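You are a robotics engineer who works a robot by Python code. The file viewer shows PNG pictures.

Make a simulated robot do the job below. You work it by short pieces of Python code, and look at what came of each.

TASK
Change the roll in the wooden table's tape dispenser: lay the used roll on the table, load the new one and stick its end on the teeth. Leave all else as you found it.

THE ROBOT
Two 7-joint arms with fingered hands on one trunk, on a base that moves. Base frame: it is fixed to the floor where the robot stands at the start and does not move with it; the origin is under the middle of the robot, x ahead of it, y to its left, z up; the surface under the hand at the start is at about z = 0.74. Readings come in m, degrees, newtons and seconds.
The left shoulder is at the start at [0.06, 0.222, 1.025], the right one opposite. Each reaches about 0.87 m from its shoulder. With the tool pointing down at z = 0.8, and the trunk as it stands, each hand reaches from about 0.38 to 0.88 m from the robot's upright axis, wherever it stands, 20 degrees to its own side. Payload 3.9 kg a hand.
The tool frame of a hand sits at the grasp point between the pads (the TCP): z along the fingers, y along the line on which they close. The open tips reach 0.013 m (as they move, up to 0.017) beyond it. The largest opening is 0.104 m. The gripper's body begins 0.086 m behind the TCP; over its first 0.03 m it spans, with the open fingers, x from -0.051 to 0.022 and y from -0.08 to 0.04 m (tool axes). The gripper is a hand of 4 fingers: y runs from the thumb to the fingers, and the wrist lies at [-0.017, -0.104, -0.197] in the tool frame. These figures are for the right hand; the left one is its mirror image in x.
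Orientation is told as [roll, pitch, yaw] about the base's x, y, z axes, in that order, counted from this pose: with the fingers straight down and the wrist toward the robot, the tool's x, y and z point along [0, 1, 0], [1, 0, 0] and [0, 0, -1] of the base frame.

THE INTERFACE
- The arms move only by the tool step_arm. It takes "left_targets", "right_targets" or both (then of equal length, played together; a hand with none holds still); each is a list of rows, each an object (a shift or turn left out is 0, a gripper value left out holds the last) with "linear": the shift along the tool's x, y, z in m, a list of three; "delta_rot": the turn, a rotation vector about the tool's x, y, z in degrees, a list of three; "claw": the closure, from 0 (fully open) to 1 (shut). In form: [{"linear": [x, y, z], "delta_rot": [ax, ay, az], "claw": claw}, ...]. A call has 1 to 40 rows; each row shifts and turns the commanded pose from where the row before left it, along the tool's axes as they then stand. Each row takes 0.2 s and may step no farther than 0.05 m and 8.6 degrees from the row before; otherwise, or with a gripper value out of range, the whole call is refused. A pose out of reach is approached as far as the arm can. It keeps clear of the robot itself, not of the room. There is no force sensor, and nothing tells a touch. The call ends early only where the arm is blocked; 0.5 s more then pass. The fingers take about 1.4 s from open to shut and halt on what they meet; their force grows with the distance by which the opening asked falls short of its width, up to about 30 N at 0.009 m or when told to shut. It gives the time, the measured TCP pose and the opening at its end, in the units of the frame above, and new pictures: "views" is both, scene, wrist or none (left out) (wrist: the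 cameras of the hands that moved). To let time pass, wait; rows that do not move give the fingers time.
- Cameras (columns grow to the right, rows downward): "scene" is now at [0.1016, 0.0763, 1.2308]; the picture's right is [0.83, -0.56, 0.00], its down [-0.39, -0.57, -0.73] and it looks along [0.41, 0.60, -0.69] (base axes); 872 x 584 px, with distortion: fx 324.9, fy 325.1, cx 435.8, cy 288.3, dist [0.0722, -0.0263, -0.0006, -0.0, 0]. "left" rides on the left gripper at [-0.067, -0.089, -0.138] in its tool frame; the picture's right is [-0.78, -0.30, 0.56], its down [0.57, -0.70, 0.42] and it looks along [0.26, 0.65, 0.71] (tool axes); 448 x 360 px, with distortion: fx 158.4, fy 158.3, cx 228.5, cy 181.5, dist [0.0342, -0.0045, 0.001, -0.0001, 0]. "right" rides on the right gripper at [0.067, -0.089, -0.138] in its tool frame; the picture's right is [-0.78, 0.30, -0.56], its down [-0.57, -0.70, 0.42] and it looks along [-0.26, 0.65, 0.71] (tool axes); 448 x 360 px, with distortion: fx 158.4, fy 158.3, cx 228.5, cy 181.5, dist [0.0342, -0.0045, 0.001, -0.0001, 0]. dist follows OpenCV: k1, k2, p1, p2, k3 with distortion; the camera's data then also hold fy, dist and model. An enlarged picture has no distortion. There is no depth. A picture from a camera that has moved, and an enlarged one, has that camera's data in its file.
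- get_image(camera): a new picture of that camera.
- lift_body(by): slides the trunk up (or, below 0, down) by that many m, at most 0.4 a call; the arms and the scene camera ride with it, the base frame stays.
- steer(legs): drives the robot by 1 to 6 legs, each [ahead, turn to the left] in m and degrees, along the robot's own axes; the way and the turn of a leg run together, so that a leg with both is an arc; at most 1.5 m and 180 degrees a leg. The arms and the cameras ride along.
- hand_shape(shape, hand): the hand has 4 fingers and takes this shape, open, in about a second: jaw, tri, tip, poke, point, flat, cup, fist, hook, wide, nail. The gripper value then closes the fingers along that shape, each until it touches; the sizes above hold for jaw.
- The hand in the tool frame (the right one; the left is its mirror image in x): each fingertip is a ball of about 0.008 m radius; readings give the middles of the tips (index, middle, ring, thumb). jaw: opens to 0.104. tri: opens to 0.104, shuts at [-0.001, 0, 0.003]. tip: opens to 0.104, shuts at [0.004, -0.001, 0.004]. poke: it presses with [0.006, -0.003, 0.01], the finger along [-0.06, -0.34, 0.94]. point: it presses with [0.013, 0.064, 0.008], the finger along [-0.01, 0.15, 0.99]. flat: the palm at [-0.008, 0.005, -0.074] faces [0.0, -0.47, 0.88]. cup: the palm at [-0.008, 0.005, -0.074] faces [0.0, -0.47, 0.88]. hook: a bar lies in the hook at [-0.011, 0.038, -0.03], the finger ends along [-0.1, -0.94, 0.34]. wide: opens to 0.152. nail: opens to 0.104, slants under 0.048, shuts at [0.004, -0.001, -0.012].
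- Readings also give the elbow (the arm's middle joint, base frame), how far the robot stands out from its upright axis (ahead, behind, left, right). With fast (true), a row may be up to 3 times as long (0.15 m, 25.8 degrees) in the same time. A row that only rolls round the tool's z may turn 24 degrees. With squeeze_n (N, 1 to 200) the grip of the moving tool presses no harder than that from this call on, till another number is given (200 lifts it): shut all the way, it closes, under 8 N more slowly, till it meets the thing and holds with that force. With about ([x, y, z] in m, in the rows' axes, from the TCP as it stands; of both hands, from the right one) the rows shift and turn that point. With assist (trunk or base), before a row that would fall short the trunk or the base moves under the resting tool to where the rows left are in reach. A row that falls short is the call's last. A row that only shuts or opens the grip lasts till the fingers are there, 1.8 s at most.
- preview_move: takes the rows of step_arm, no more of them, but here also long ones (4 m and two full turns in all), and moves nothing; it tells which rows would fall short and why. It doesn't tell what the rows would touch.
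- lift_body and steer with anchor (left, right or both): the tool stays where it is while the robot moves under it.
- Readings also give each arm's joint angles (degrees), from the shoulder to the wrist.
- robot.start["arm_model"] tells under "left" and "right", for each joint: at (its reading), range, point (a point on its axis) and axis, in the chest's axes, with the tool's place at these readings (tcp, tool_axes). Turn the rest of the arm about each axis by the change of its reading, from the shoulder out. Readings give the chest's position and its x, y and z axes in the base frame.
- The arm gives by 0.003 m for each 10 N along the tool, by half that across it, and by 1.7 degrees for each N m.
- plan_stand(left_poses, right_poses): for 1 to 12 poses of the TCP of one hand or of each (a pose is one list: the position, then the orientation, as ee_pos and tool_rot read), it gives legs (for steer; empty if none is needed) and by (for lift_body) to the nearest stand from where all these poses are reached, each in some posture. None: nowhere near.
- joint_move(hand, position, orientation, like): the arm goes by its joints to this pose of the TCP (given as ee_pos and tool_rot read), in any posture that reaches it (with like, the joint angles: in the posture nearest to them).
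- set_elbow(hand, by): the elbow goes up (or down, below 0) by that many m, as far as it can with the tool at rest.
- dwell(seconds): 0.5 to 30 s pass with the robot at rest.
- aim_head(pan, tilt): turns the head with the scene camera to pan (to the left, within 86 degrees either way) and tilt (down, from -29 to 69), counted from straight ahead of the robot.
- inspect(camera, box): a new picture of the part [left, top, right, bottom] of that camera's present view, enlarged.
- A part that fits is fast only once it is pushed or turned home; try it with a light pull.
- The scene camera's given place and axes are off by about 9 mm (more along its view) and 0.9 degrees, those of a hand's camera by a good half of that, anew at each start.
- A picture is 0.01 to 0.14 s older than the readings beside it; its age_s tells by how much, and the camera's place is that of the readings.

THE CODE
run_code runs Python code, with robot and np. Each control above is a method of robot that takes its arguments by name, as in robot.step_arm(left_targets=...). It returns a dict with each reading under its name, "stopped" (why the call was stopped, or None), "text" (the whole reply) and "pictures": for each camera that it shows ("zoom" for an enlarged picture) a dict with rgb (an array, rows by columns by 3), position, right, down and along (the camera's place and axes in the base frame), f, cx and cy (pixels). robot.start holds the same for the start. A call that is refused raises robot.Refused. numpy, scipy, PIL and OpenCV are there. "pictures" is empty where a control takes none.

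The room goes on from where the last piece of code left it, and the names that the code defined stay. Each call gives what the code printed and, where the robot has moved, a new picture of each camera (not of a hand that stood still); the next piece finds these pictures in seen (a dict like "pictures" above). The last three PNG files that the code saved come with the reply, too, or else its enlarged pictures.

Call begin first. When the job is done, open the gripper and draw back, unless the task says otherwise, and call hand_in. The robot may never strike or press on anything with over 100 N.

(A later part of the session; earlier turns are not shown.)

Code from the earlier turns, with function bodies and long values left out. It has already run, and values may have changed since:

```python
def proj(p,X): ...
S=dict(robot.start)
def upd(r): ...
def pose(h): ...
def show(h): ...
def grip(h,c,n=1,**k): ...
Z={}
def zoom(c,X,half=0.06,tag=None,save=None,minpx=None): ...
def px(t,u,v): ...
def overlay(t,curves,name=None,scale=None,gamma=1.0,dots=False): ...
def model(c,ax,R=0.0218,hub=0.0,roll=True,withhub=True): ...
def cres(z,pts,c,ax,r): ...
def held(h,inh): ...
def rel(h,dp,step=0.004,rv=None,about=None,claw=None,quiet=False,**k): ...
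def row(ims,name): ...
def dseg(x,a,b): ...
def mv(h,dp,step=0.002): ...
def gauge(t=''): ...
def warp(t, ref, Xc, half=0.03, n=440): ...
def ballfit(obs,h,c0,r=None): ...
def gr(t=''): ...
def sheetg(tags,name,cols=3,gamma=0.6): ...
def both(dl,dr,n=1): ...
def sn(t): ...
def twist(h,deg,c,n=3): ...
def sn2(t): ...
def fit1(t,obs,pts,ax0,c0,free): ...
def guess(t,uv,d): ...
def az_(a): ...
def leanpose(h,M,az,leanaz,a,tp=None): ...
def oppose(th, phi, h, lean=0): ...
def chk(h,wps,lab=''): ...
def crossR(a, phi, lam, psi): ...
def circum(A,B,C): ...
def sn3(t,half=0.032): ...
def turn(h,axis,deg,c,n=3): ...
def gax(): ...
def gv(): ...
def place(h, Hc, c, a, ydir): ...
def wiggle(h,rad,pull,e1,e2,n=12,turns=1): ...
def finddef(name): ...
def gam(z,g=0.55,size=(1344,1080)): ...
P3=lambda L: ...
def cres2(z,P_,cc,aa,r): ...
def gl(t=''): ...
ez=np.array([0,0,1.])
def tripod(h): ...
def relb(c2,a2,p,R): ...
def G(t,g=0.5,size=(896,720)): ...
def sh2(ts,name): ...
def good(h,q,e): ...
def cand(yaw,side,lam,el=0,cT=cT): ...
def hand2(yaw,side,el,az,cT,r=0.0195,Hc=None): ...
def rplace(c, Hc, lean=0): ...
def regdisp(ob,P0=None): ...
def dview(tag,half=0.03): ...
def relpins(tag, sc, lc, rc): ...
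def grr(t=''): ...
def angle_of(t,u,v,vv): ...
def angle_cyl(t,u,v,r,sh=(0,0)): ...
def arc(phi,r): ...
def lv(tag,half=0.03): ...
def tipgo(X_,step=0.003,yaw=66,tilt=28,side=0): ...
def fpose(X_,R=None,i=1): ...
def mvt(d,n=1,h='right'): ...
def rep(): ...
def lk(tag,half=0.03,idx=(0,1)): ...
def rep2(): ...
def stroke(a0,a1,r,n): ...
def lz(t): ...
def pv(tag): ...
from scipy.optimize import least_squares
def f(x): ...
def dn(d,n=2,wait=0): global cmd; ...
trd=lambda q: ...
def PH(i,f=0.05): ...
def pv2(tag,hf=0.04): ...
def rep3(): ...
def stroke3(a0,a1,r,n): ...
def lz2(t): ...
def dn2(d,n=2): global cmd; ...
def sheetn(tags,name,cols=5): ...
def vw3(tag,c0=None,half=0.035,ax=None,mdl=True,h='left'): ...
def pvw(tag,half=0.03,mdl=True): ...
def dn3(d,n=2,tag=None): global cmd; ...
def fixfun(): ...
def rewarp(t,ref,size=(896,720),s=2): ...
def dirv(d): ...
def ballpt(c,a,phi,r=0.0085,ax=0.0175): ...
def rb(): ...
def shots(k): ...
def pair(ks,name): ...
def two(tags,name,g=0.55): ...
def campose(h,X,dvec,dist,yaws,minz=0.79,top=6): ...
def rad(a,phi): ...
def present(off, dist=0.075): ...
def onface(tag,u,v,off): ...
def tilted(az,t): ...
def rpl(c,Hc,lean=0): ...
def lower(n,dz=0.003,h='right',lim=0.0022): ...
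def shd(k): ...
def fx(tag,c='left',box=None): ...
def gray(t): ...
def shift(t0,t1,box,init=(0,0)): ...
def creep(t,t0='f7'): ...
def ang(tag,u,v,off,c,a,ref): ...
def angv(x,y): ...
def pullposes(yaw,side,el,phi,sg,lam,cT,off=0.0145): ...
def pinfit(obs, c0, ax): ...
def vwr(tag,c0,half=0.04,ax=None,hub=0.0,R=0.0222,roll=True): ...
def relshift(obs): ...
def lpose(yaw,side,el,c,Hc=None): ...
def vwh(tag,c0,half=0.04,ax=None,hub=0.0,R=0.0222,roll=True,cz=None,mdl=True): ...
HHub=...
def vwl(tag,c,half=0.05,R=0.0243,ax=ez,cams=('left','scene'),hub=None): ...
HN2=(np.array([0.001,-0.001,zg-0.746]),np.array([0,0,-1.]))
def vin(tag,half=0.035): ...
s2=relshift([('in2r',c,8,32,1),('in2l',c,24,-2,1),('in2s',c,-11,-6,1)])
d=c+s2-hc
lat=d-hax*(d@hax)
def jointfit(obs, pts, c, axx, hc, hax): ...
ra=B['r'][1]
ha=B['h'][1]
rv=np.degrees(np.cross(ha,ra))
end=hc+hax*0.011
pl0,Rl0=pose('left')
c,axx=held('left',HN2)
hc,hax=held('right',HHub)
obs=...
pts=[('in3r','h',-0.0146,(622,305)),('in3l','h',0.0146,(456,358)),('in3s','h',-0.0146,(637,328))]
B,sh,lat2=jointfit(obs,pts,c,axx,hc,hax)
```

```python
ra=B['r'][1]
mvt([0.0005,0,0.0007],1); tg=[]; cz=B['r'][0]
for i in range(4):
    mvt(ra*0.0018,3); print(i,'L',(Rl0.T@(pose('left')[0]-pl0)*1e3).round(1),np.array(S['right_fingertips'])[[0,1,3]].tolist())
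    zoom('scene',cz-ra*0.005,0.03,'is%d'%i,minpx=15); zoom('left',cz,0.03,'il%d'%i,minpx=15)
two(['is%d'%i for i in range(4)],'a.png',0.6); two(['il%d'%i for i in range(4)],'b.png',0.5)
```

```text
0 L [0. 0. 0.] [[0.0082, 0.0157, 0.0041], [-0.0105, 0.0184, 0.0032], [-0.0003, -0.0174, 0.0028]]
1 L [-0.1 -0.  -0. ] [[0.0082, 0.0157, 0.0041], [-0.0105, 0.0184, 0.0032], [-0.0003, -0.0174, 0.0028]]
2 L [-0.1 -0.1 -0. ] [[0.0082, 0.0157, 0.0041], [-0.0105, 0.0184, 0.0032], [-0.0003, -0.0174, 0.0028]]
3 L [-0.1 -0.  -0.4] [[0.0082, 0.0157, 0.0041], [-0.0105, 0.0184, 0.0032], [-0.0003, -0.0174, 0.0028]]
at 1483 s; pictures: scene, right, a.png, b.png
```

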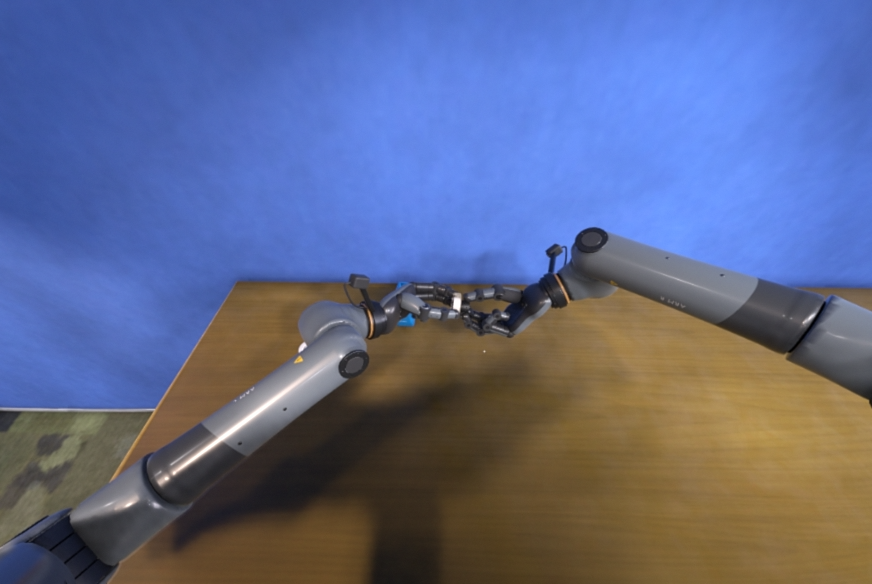

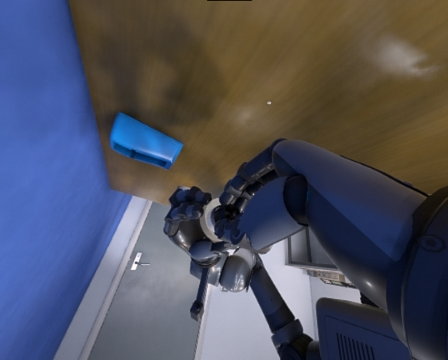

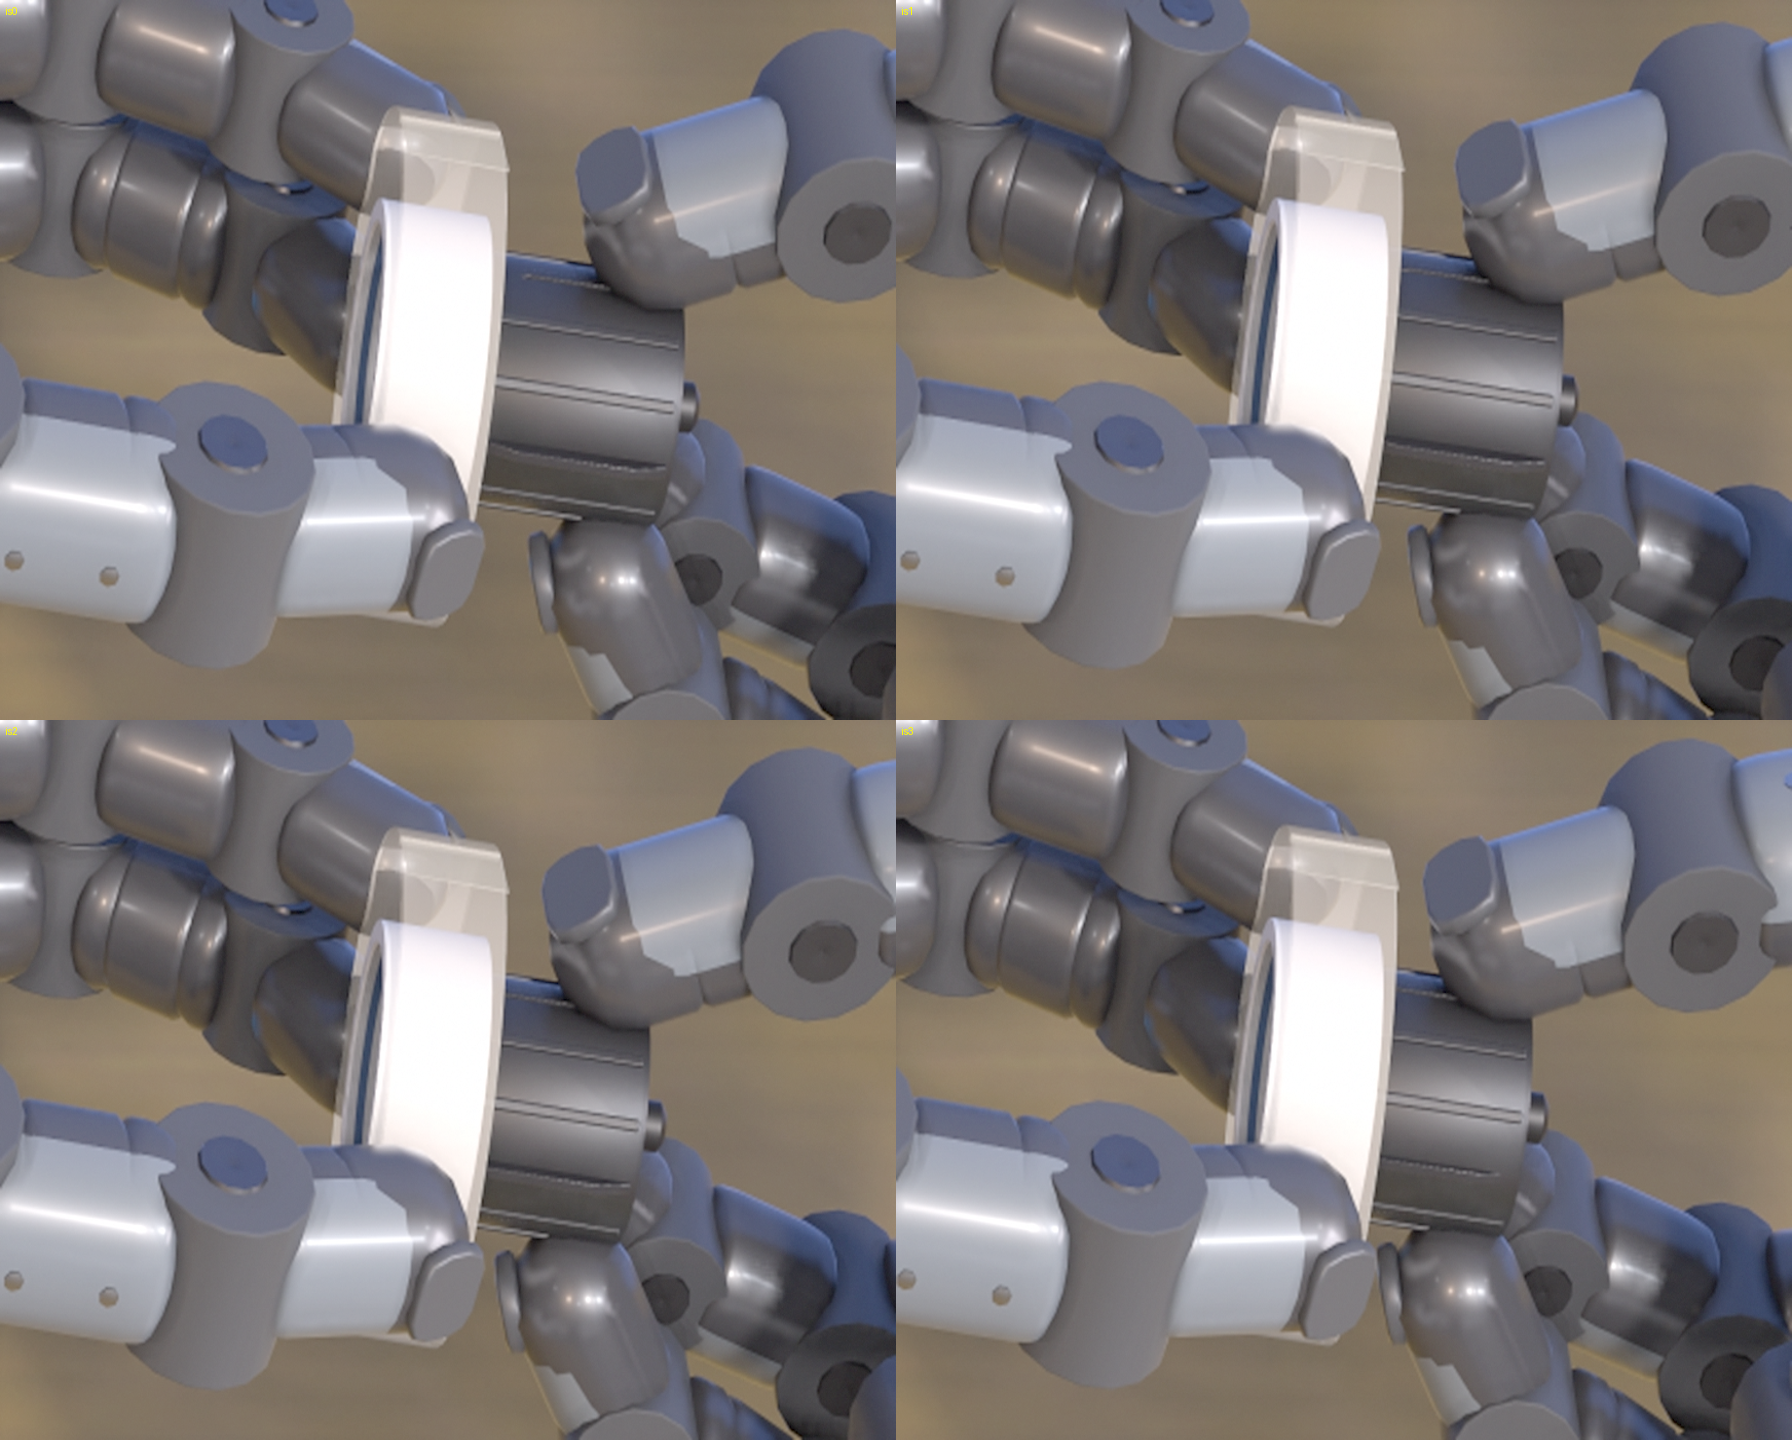

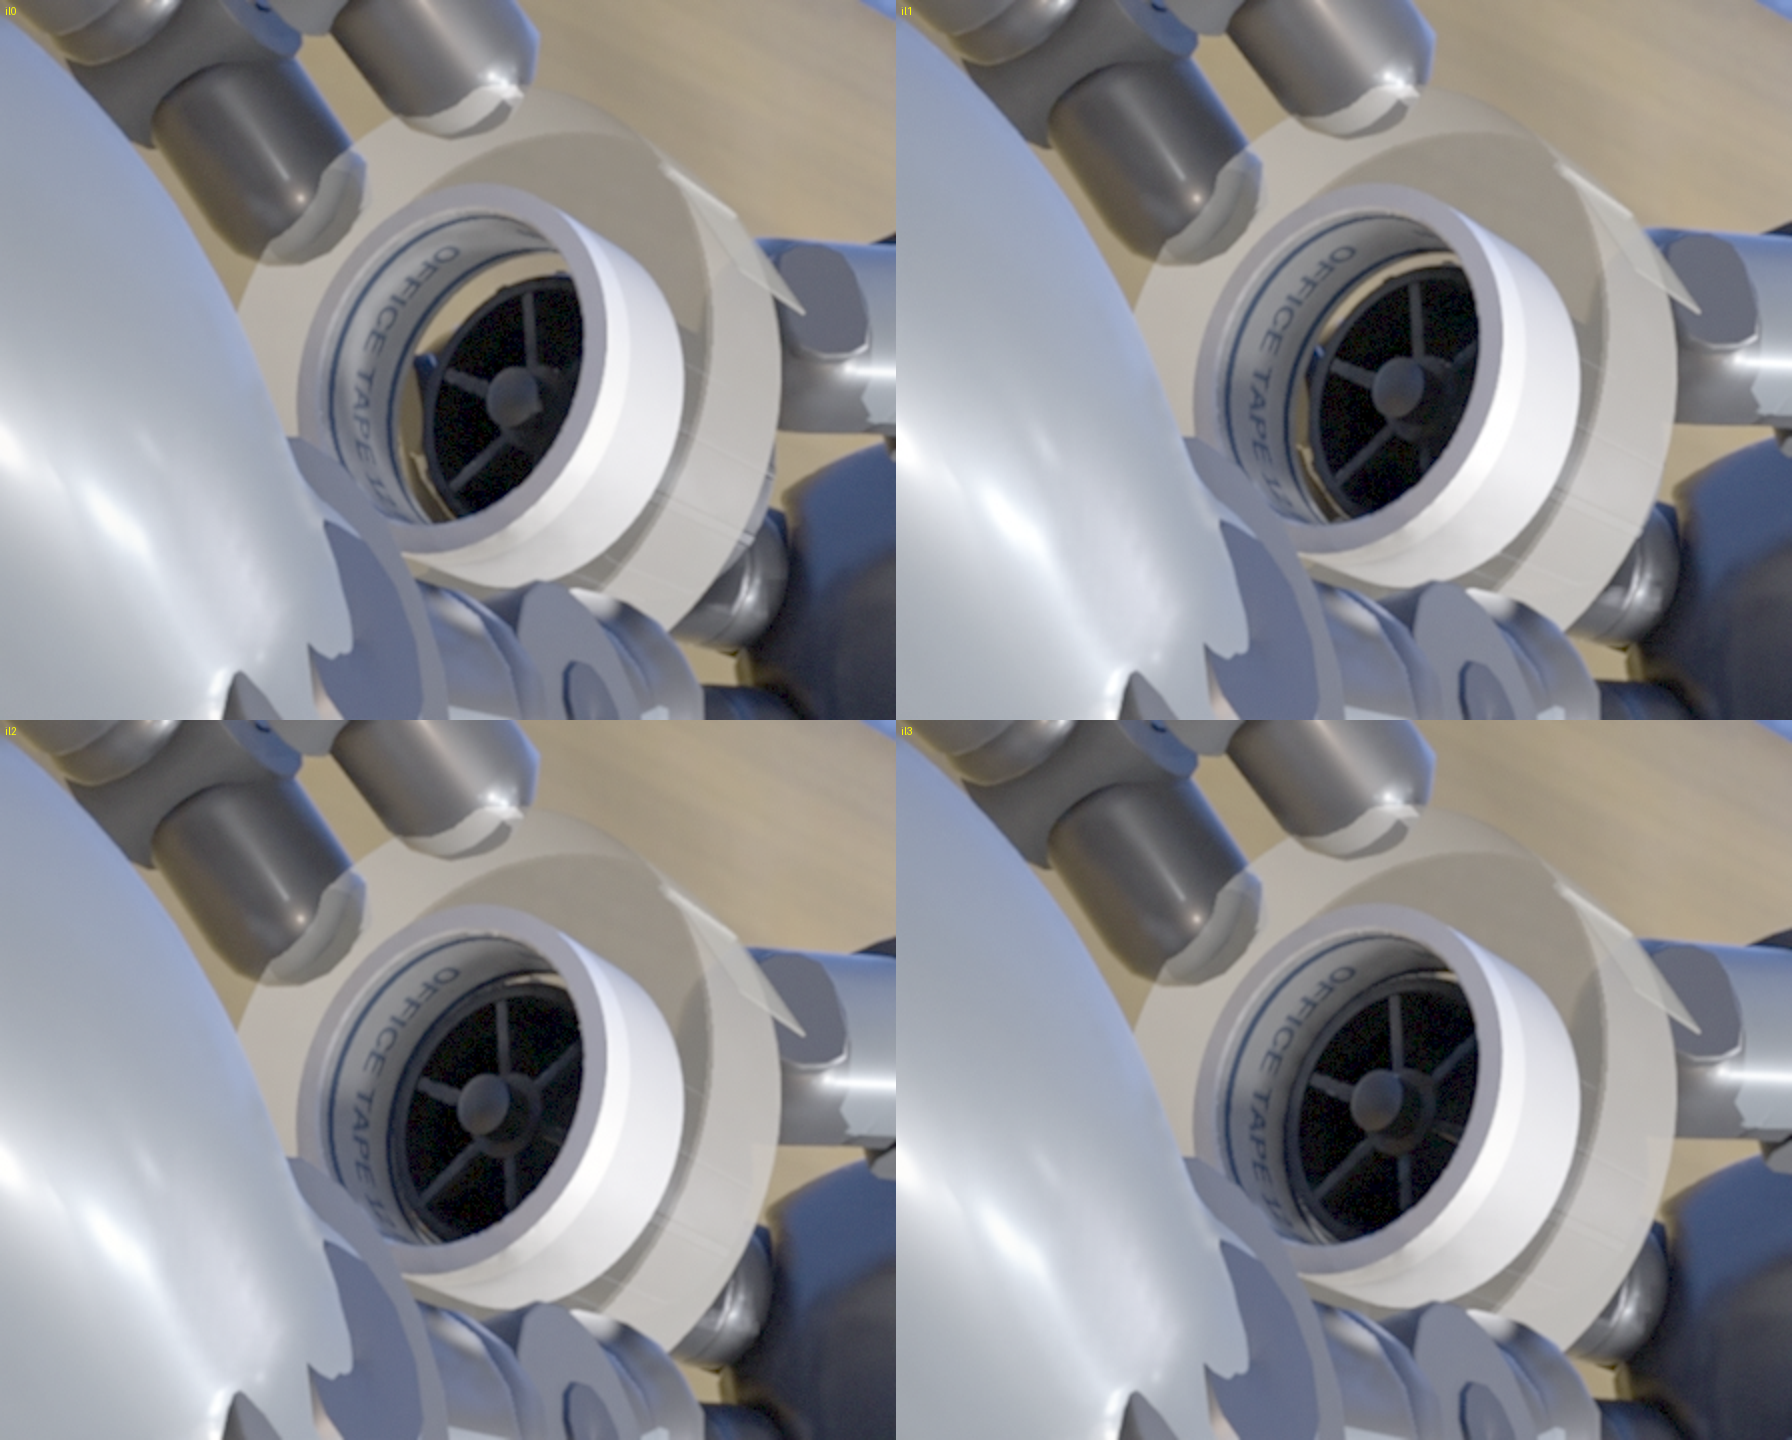

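```python
for i in range(4):
    mvt(ra*0.0012,3); print(i,'L',(Rl0.T@(pose('left')[0]-pl0)*1e3).round(1),np.array(S['right_fingertips'])[[0,1,3]].tolist())
    zoom('scene',cz-ra*0.005,0.03,'is%d'%i,minpx=15); zoom('left',cz,0.03,'il%d'%i,minpx=15)
two(['is%d'%i for i in range(4)],'a.png',0.6); two(['il1','il3'],'b.png',0.5)
```

```text
0 L [ 0.2  0.  -0.2] [[0.0082, 0.0157, 0.0041], [-0.0105, 0.0184, 0.0032], [-0.0003, -0.0174, 0.0028]]
1 L [ 0.  -0.1 -0. ] [[0.0082, 0.0157, 0.0041], [-0.0105, 0.0184, 0.0032], [-0.0003, -0.0174, 0.0028]]
2 L [ 0.1  0.  -0.3] [[0.0082, 0.0157, 0.0041], [-0.0105, 0.0184, 0.0032], [-0.0003, -0.0174, 0.0028]]
3 L [ 0.3 -0.  -0.5] [[0.0082, 0.0157, 0.0041], [-0.0104, 0.0169, 0.0044], [-0.0003, -0.0174, 0.0028]]
at 1486 s; pictures: scene, right, a.png, b.png
```

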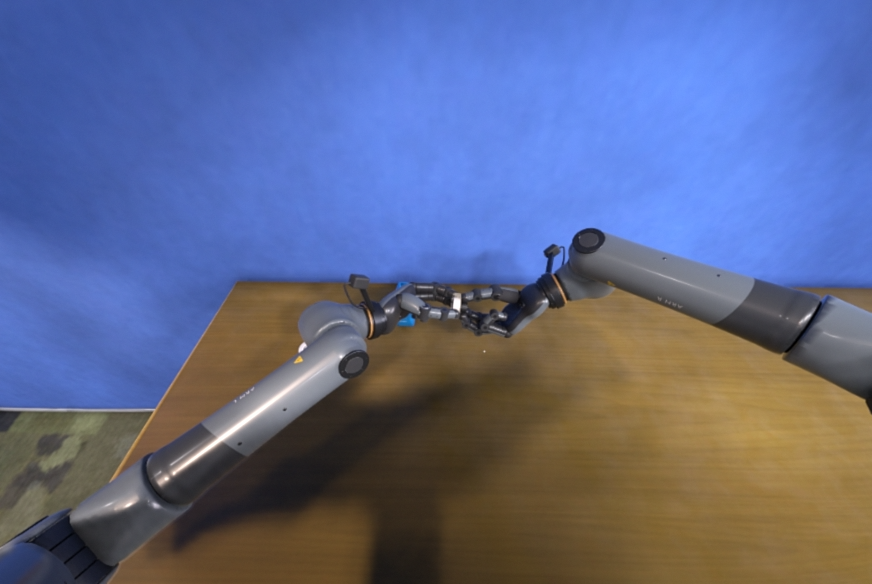

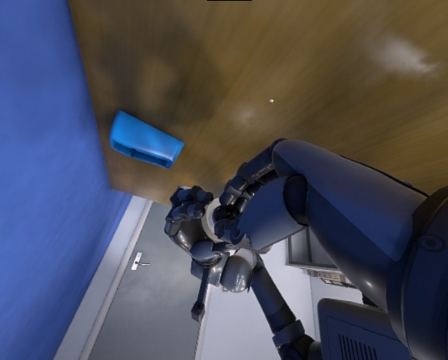

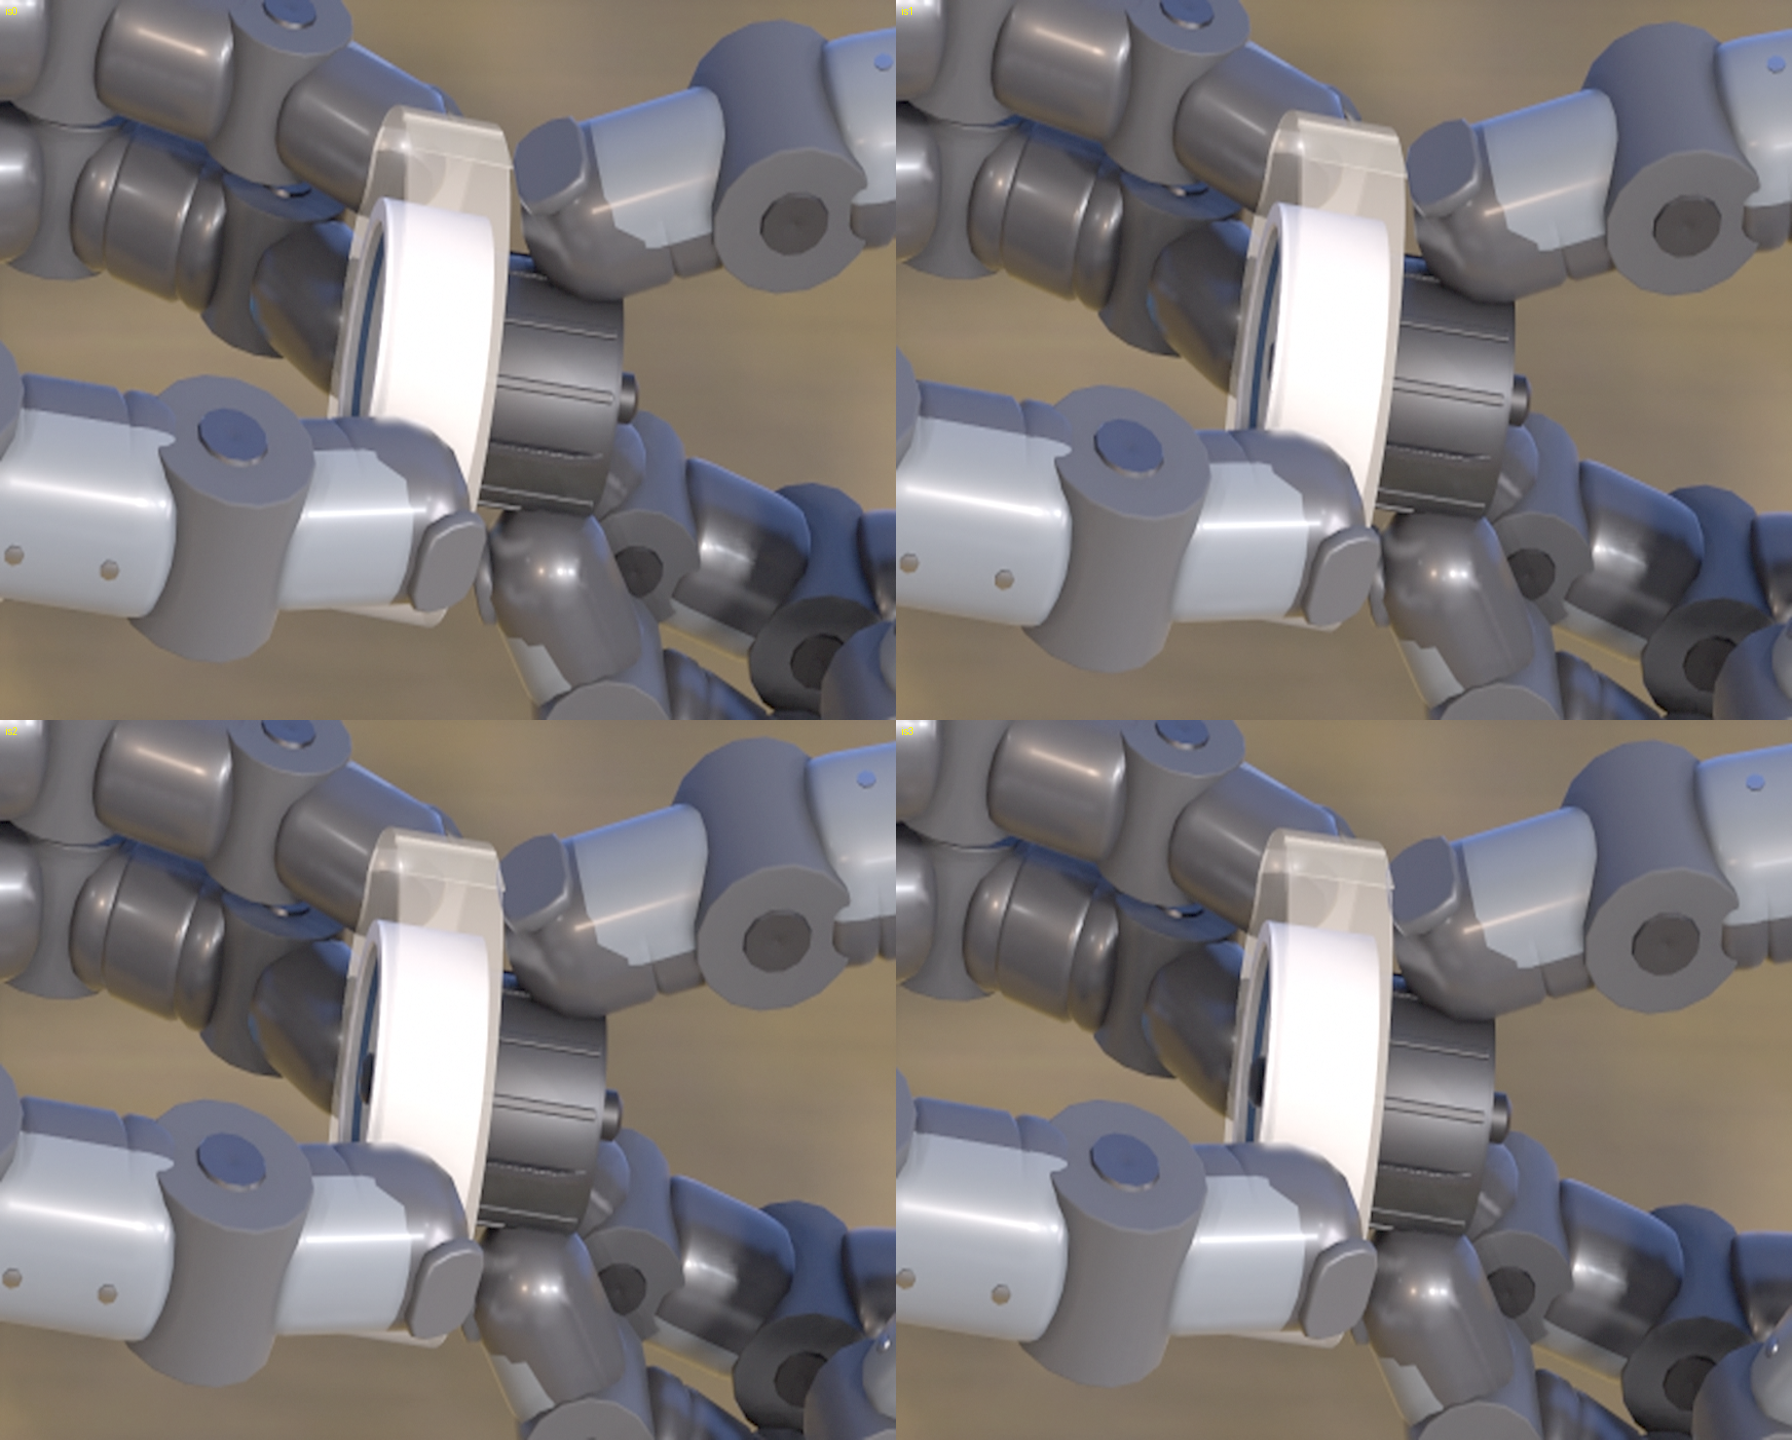

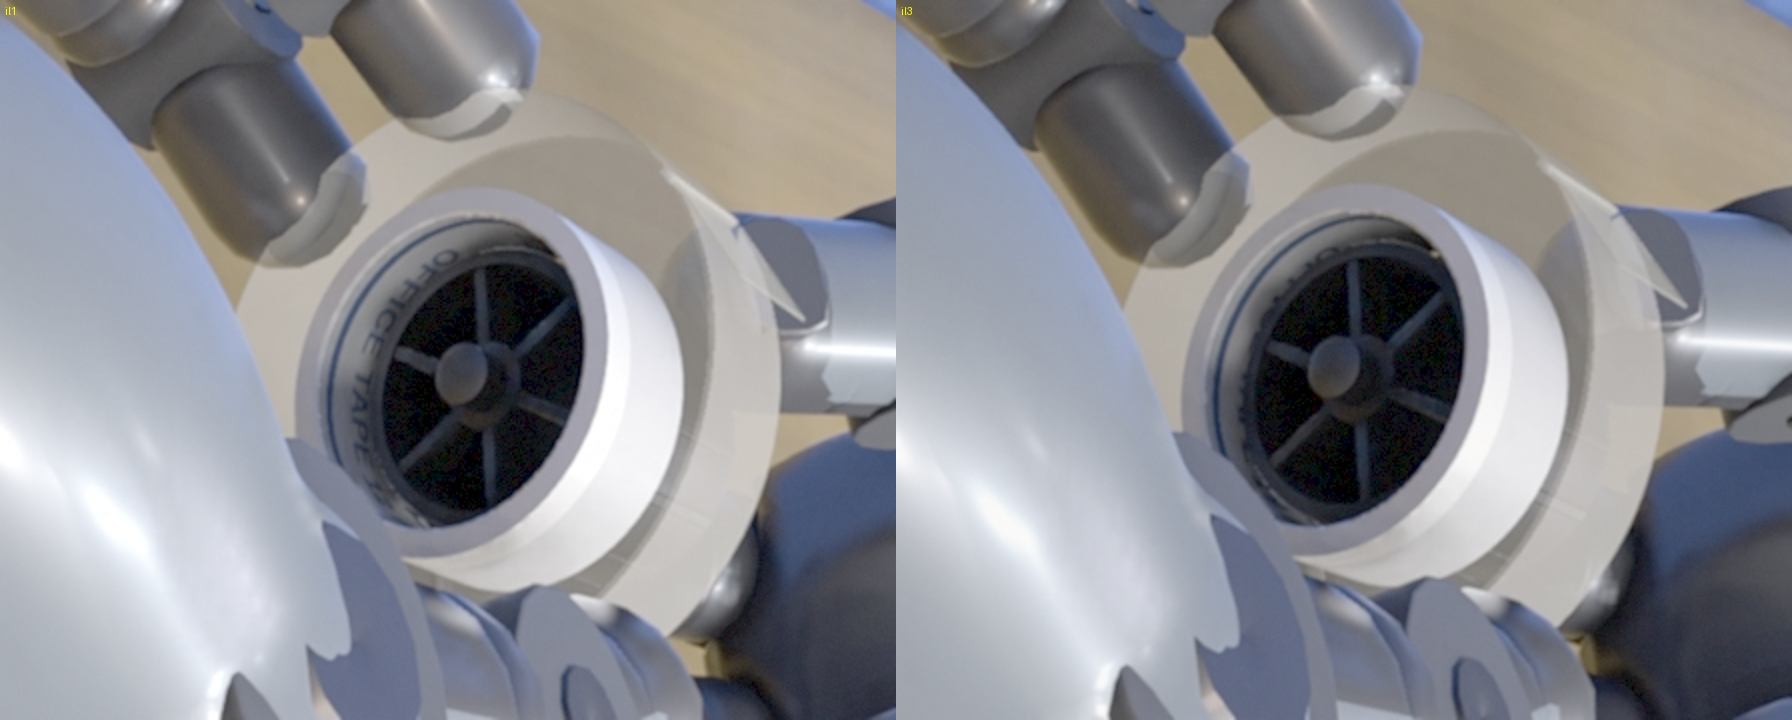

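```python
mvt(-ra*0.0005,1); grip('right',0.77,1); upd(robot.dwell(seconds=0.8)); zoom('scene',cz-ra*0.005,0.03,'is0',minpx=15)
mvt(-ra*0.016,4); zoom('scene',cz-ra*0.005,0.03,'is1',minpx=15)
grip('right',0.94,1,squeeze_n=10); upd(robot.dwell(seconds=0.6)); print(np.array(S['right_fingertips'])[[0,1,3]].tolist())
zoom('scene',cz-ra*0.005,0.03,'is2',minpx=15); zoom('right',cz-ra*0.012,0.03,'is3',minpx=15)
two(['is%d'%i for i in range(4)],'a.png',0.55)
```

```text
[[0.0079, 0.0151, 0.0026], [-0.0111, 0.0174, 0.004], [-0.0002, -0.0179, 0.0027]]
at 1491 s; pictures: scene, right, a.png
```

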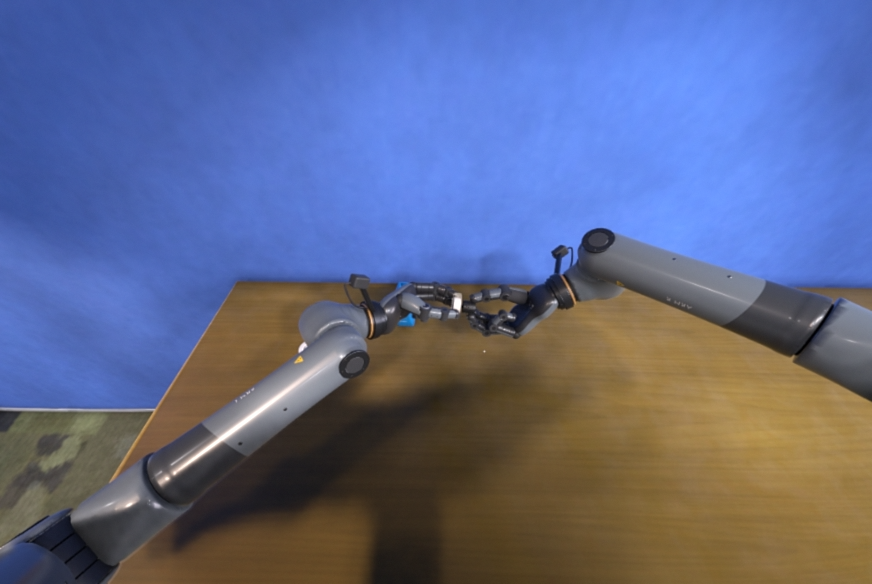

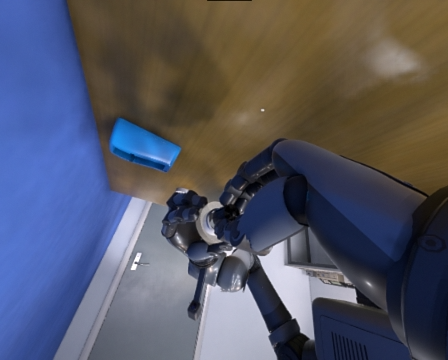

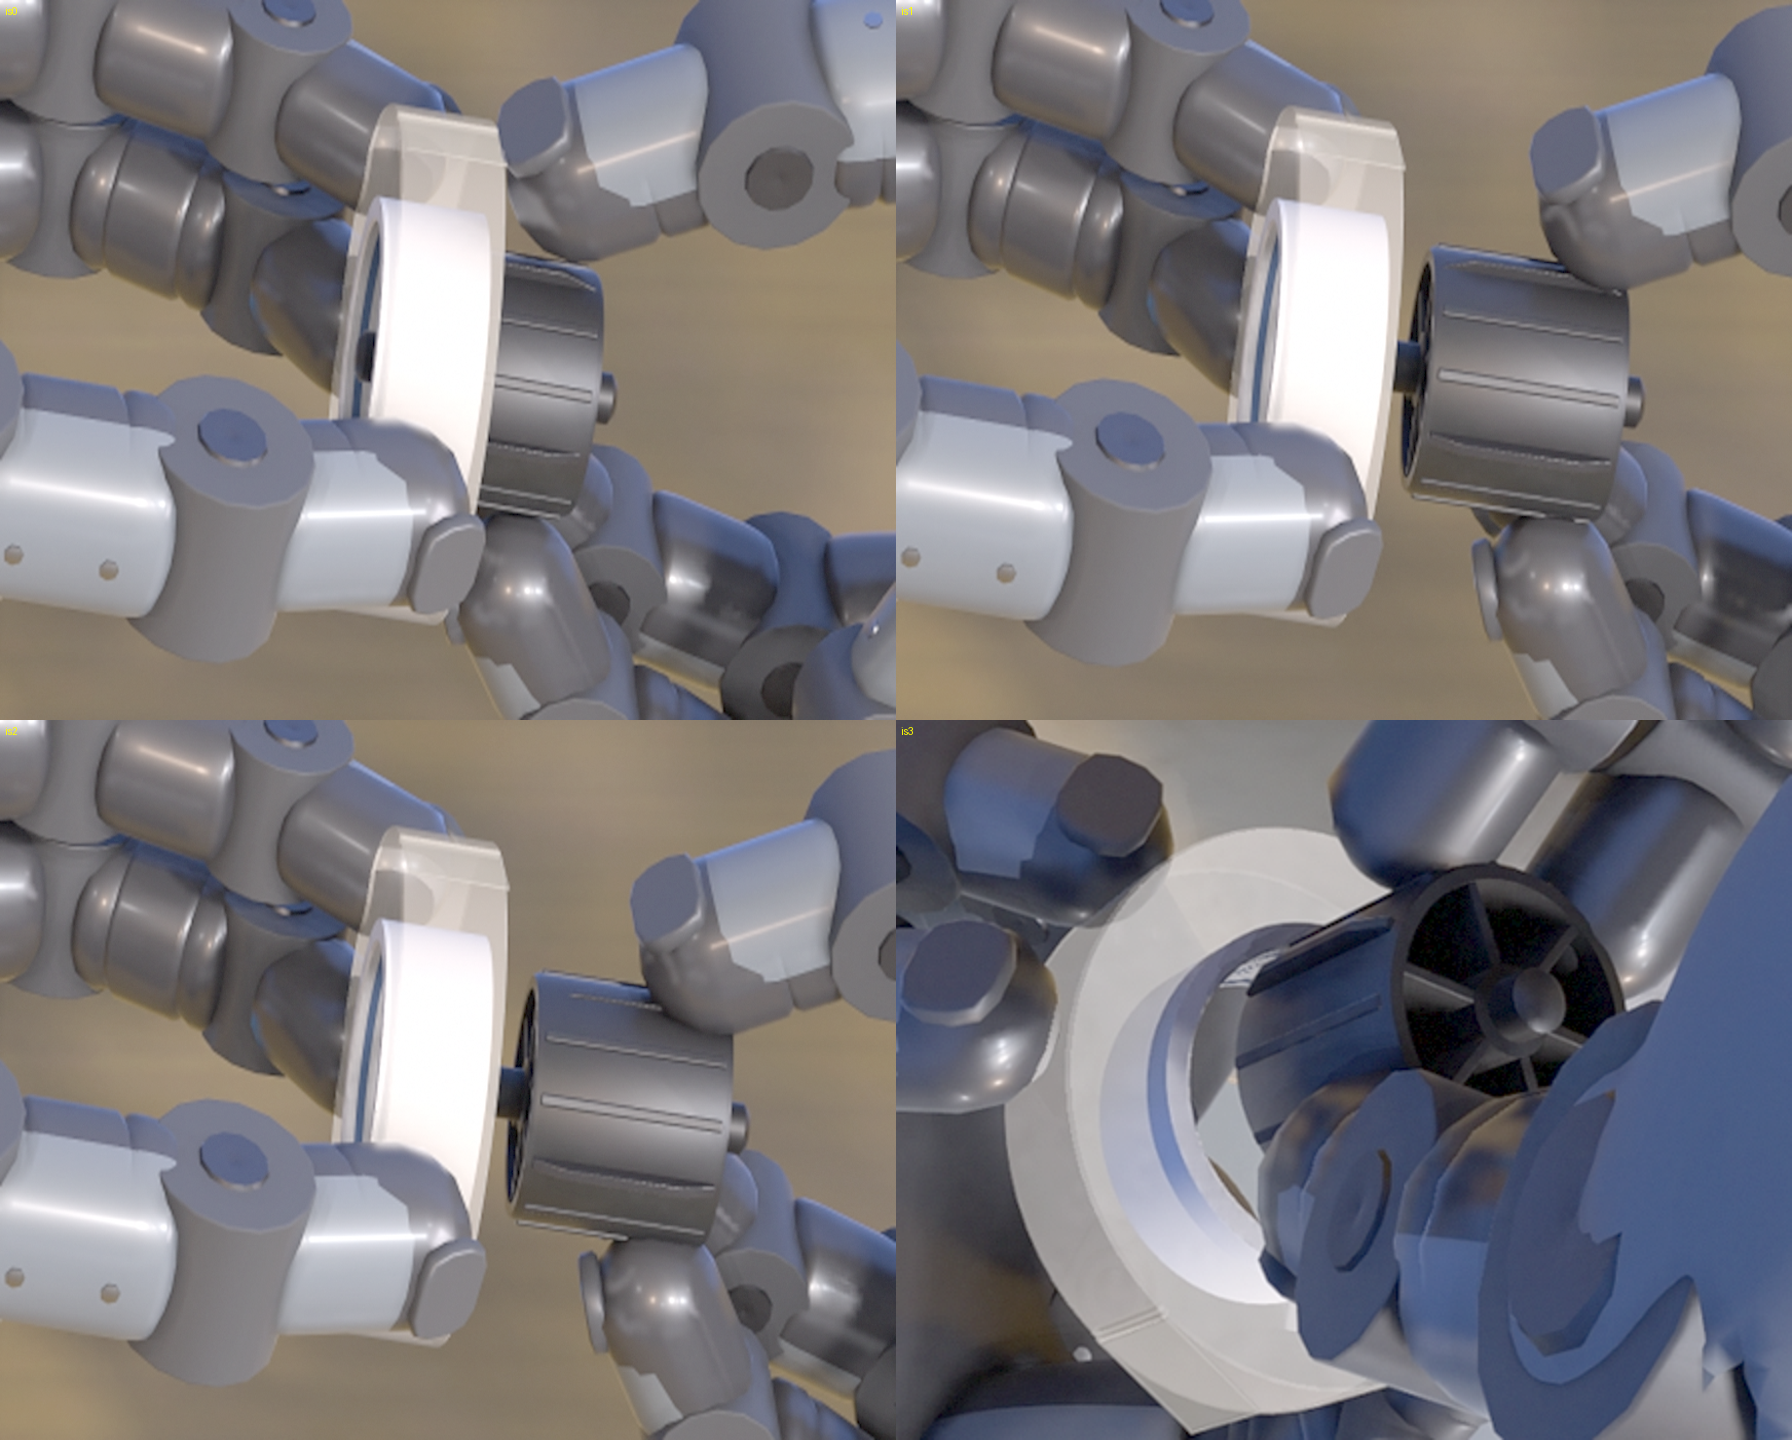

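```python
grip('right',1.0,1,squeeze_n=8); mvt(ra*0.002,2); show('right')
vin('in4',0.03)
for cn,nm in (('r','a.png'),('l','b.png'),('s','c.png')): overlay('in4'+cn,[],nm,gamma=0.5)
```

```text
right pos [0.6811 0.0096 0.8771] rpy [-114.3   73.5  154.9] gap 0.017 q [50.6, 65.5, -59.8, 96.5, 139.9, -57.7, 114.2] elbow [ 0.3989 -0.3647  1.0742] t 1492.1
at 1492 s; pictures: scene, a.png, b.png, c.png
```

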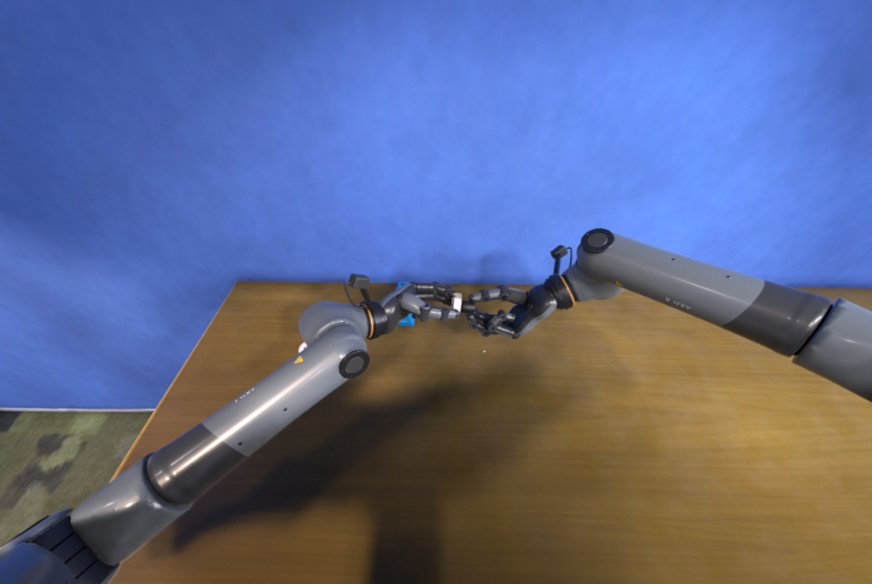

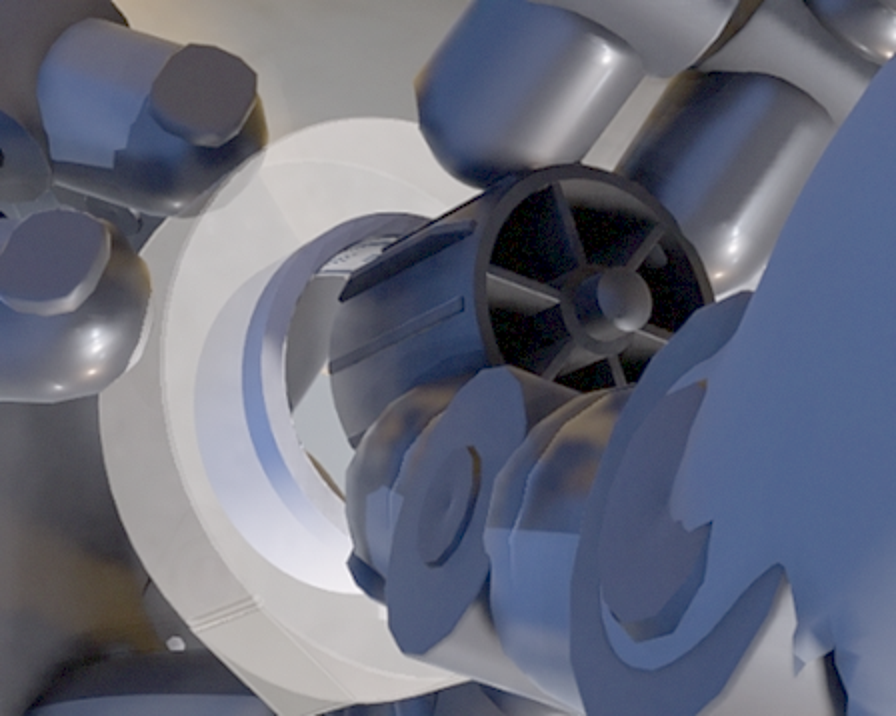

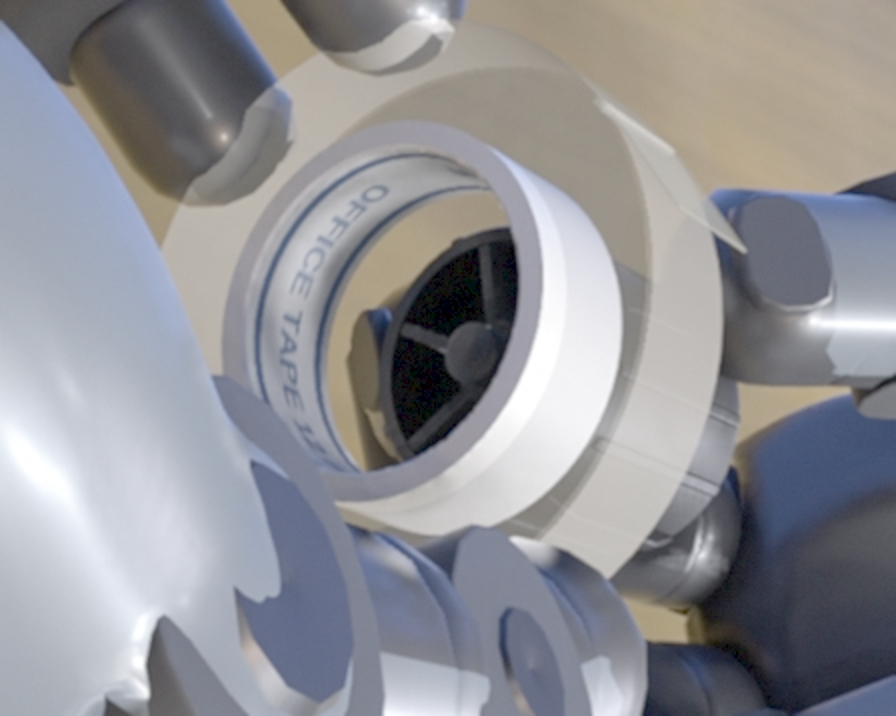

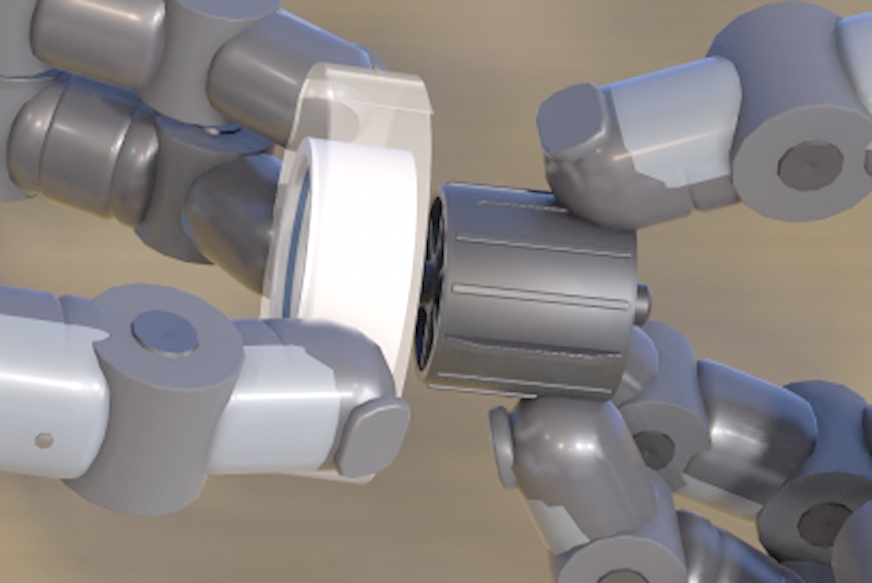

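```python
c,axx=held('left',HN2); hc,hax=held('right',HHub)
obs=[('in4l','r',0.006,0.0128,[(405,146),(465,162),(510,225),(518,290),(496,370),(446,435),(386,467),(331,467),(244,360),(261,265),(321,180)]),
('in4l','r',-0.006,0.0128,[(486,189),(436,197),(386,230),(346,285),(329,350),(334,420),(356,465)]),
('in4l','h',0.011,0.0114,[(508,228),(470,237),(430,265),(398,310),(383,365),(387,420),(403,457)]),
('in4r','r',-0.006,0.0128,[(380,237),(338,254),(304,292),(287,352),(295,422),(327,482)]),
('in4r','r',-0.006,0.0243,[(372,118),(268,147),(190,235),(163,355),(184,480),(258,600),(365,692)]),
('in4r','h',0.011,0.0114,[(339,310),(331,355),(333,400),(348,437)]),
('in4r','h',-0.011,0.0114,[(518,176),(578,164),(648,193),(698,258),(478,260),(479,310),(498,362)]),
('in4s','r',-0.006,0.0243,[(421,77),(432,160),(425,260),(407,380),(369,483)]),
('in4s','r',0.006,0.0243,[(320,64),(295,120),(277,210),(263,308)]),
('in4s','h',0.011,0.0114,[(446,184),(427,383),(426,245),(416,340)]),
('in4s','h',-0.011,0.0114,[(637,245),(633,315),(617,385)])]
pts=[('in4r','h',-0.0146,(626,299)),('in4l','h',0.0146,(471,352)),('in4s','h',-0.0146,(648,305))]
B,sh,lat2=jointfit(obs,pts,c,axx,hc,hax)
```

```text
rms 1.9 gap mm 5.0 lateral mm [ 0.07  0.07 -0.52] roll ax [0.0488 0.9903 0.1299] hub ax [0.0359 0.9935 0.1081] angle 1.5
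at 1492 s; pictures: none, as the robot has not moved
```

```python
pl0,Rl0=pose('left'); mvt([0.0001,0,-0.0004],1); mvt(ra*0.005,4)
for i in range(5):
    mvt(ra*0.0018,3); print(i,'L',(Rl0.T@(pose('left')[0]-pl0)*1e3).round(1),np.array(S['right_fingertips'])[[0,1,3]].tolist())
    if i in (1,4): zoom('scene',cz-ra*0.005,0.03,'is%d'%(i>1),minpx=15)
mvt(-ra*0.0005,1); grip('right',0.66,1); upd(robot.dwell(seconds=1.0)); print(np.array(S['right_fingertips'])[[0,1,3]].tolist())
zoom('scene',cz-ra*0.005,0.03,'is2',minpx=15); zoom('right',cz-ra*0.012,0.03,'is3',minpx=15)
two(['is%d'%i for i in range(4)],'a.png',0.55)
```

```text
0 L [-0.1 -0.1 -0.5] [[0.0079, 0.0137, 0.0038], [-0.0105, 0.0166, 0.0029], [0.0002, -0.0171, 0.0026]]
1 L [-0.3  0.2 -1.2] [[0.0079, 0.0137, 0.0038], [-0.0105, 0.0166, 0.0029], [-0.0004, -0.0181, 0.0024]]
2 L [-0.4  0.3 -1.4] [[0.0079, 0.0137, 0.0038], [-0.0105, 0.0166, 0.0029], [-0.0004, -0.0181, 0.0024]]
3 L [-0.3  0.2 -1.5] [[0.008, 0.0141, 0.0025], [-0.0105, 0.0166, 0.0029], [-0.0004, -0.0181, 0.0024]]
4 L [-0.1  0.9 -1.9] [[0.008, 0.0141, 0.0025], [-0.0105, 0.0166, 0.0029], [-0.0004, -0.0181, 0.0024]]
[[0.0086, 0.0263, 0.0035], [-0.0116, 0.0251, 0.004], [0.001, -0.0269, 0.0025]]
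at 1501 s; pictures: scene, right, a.png
```

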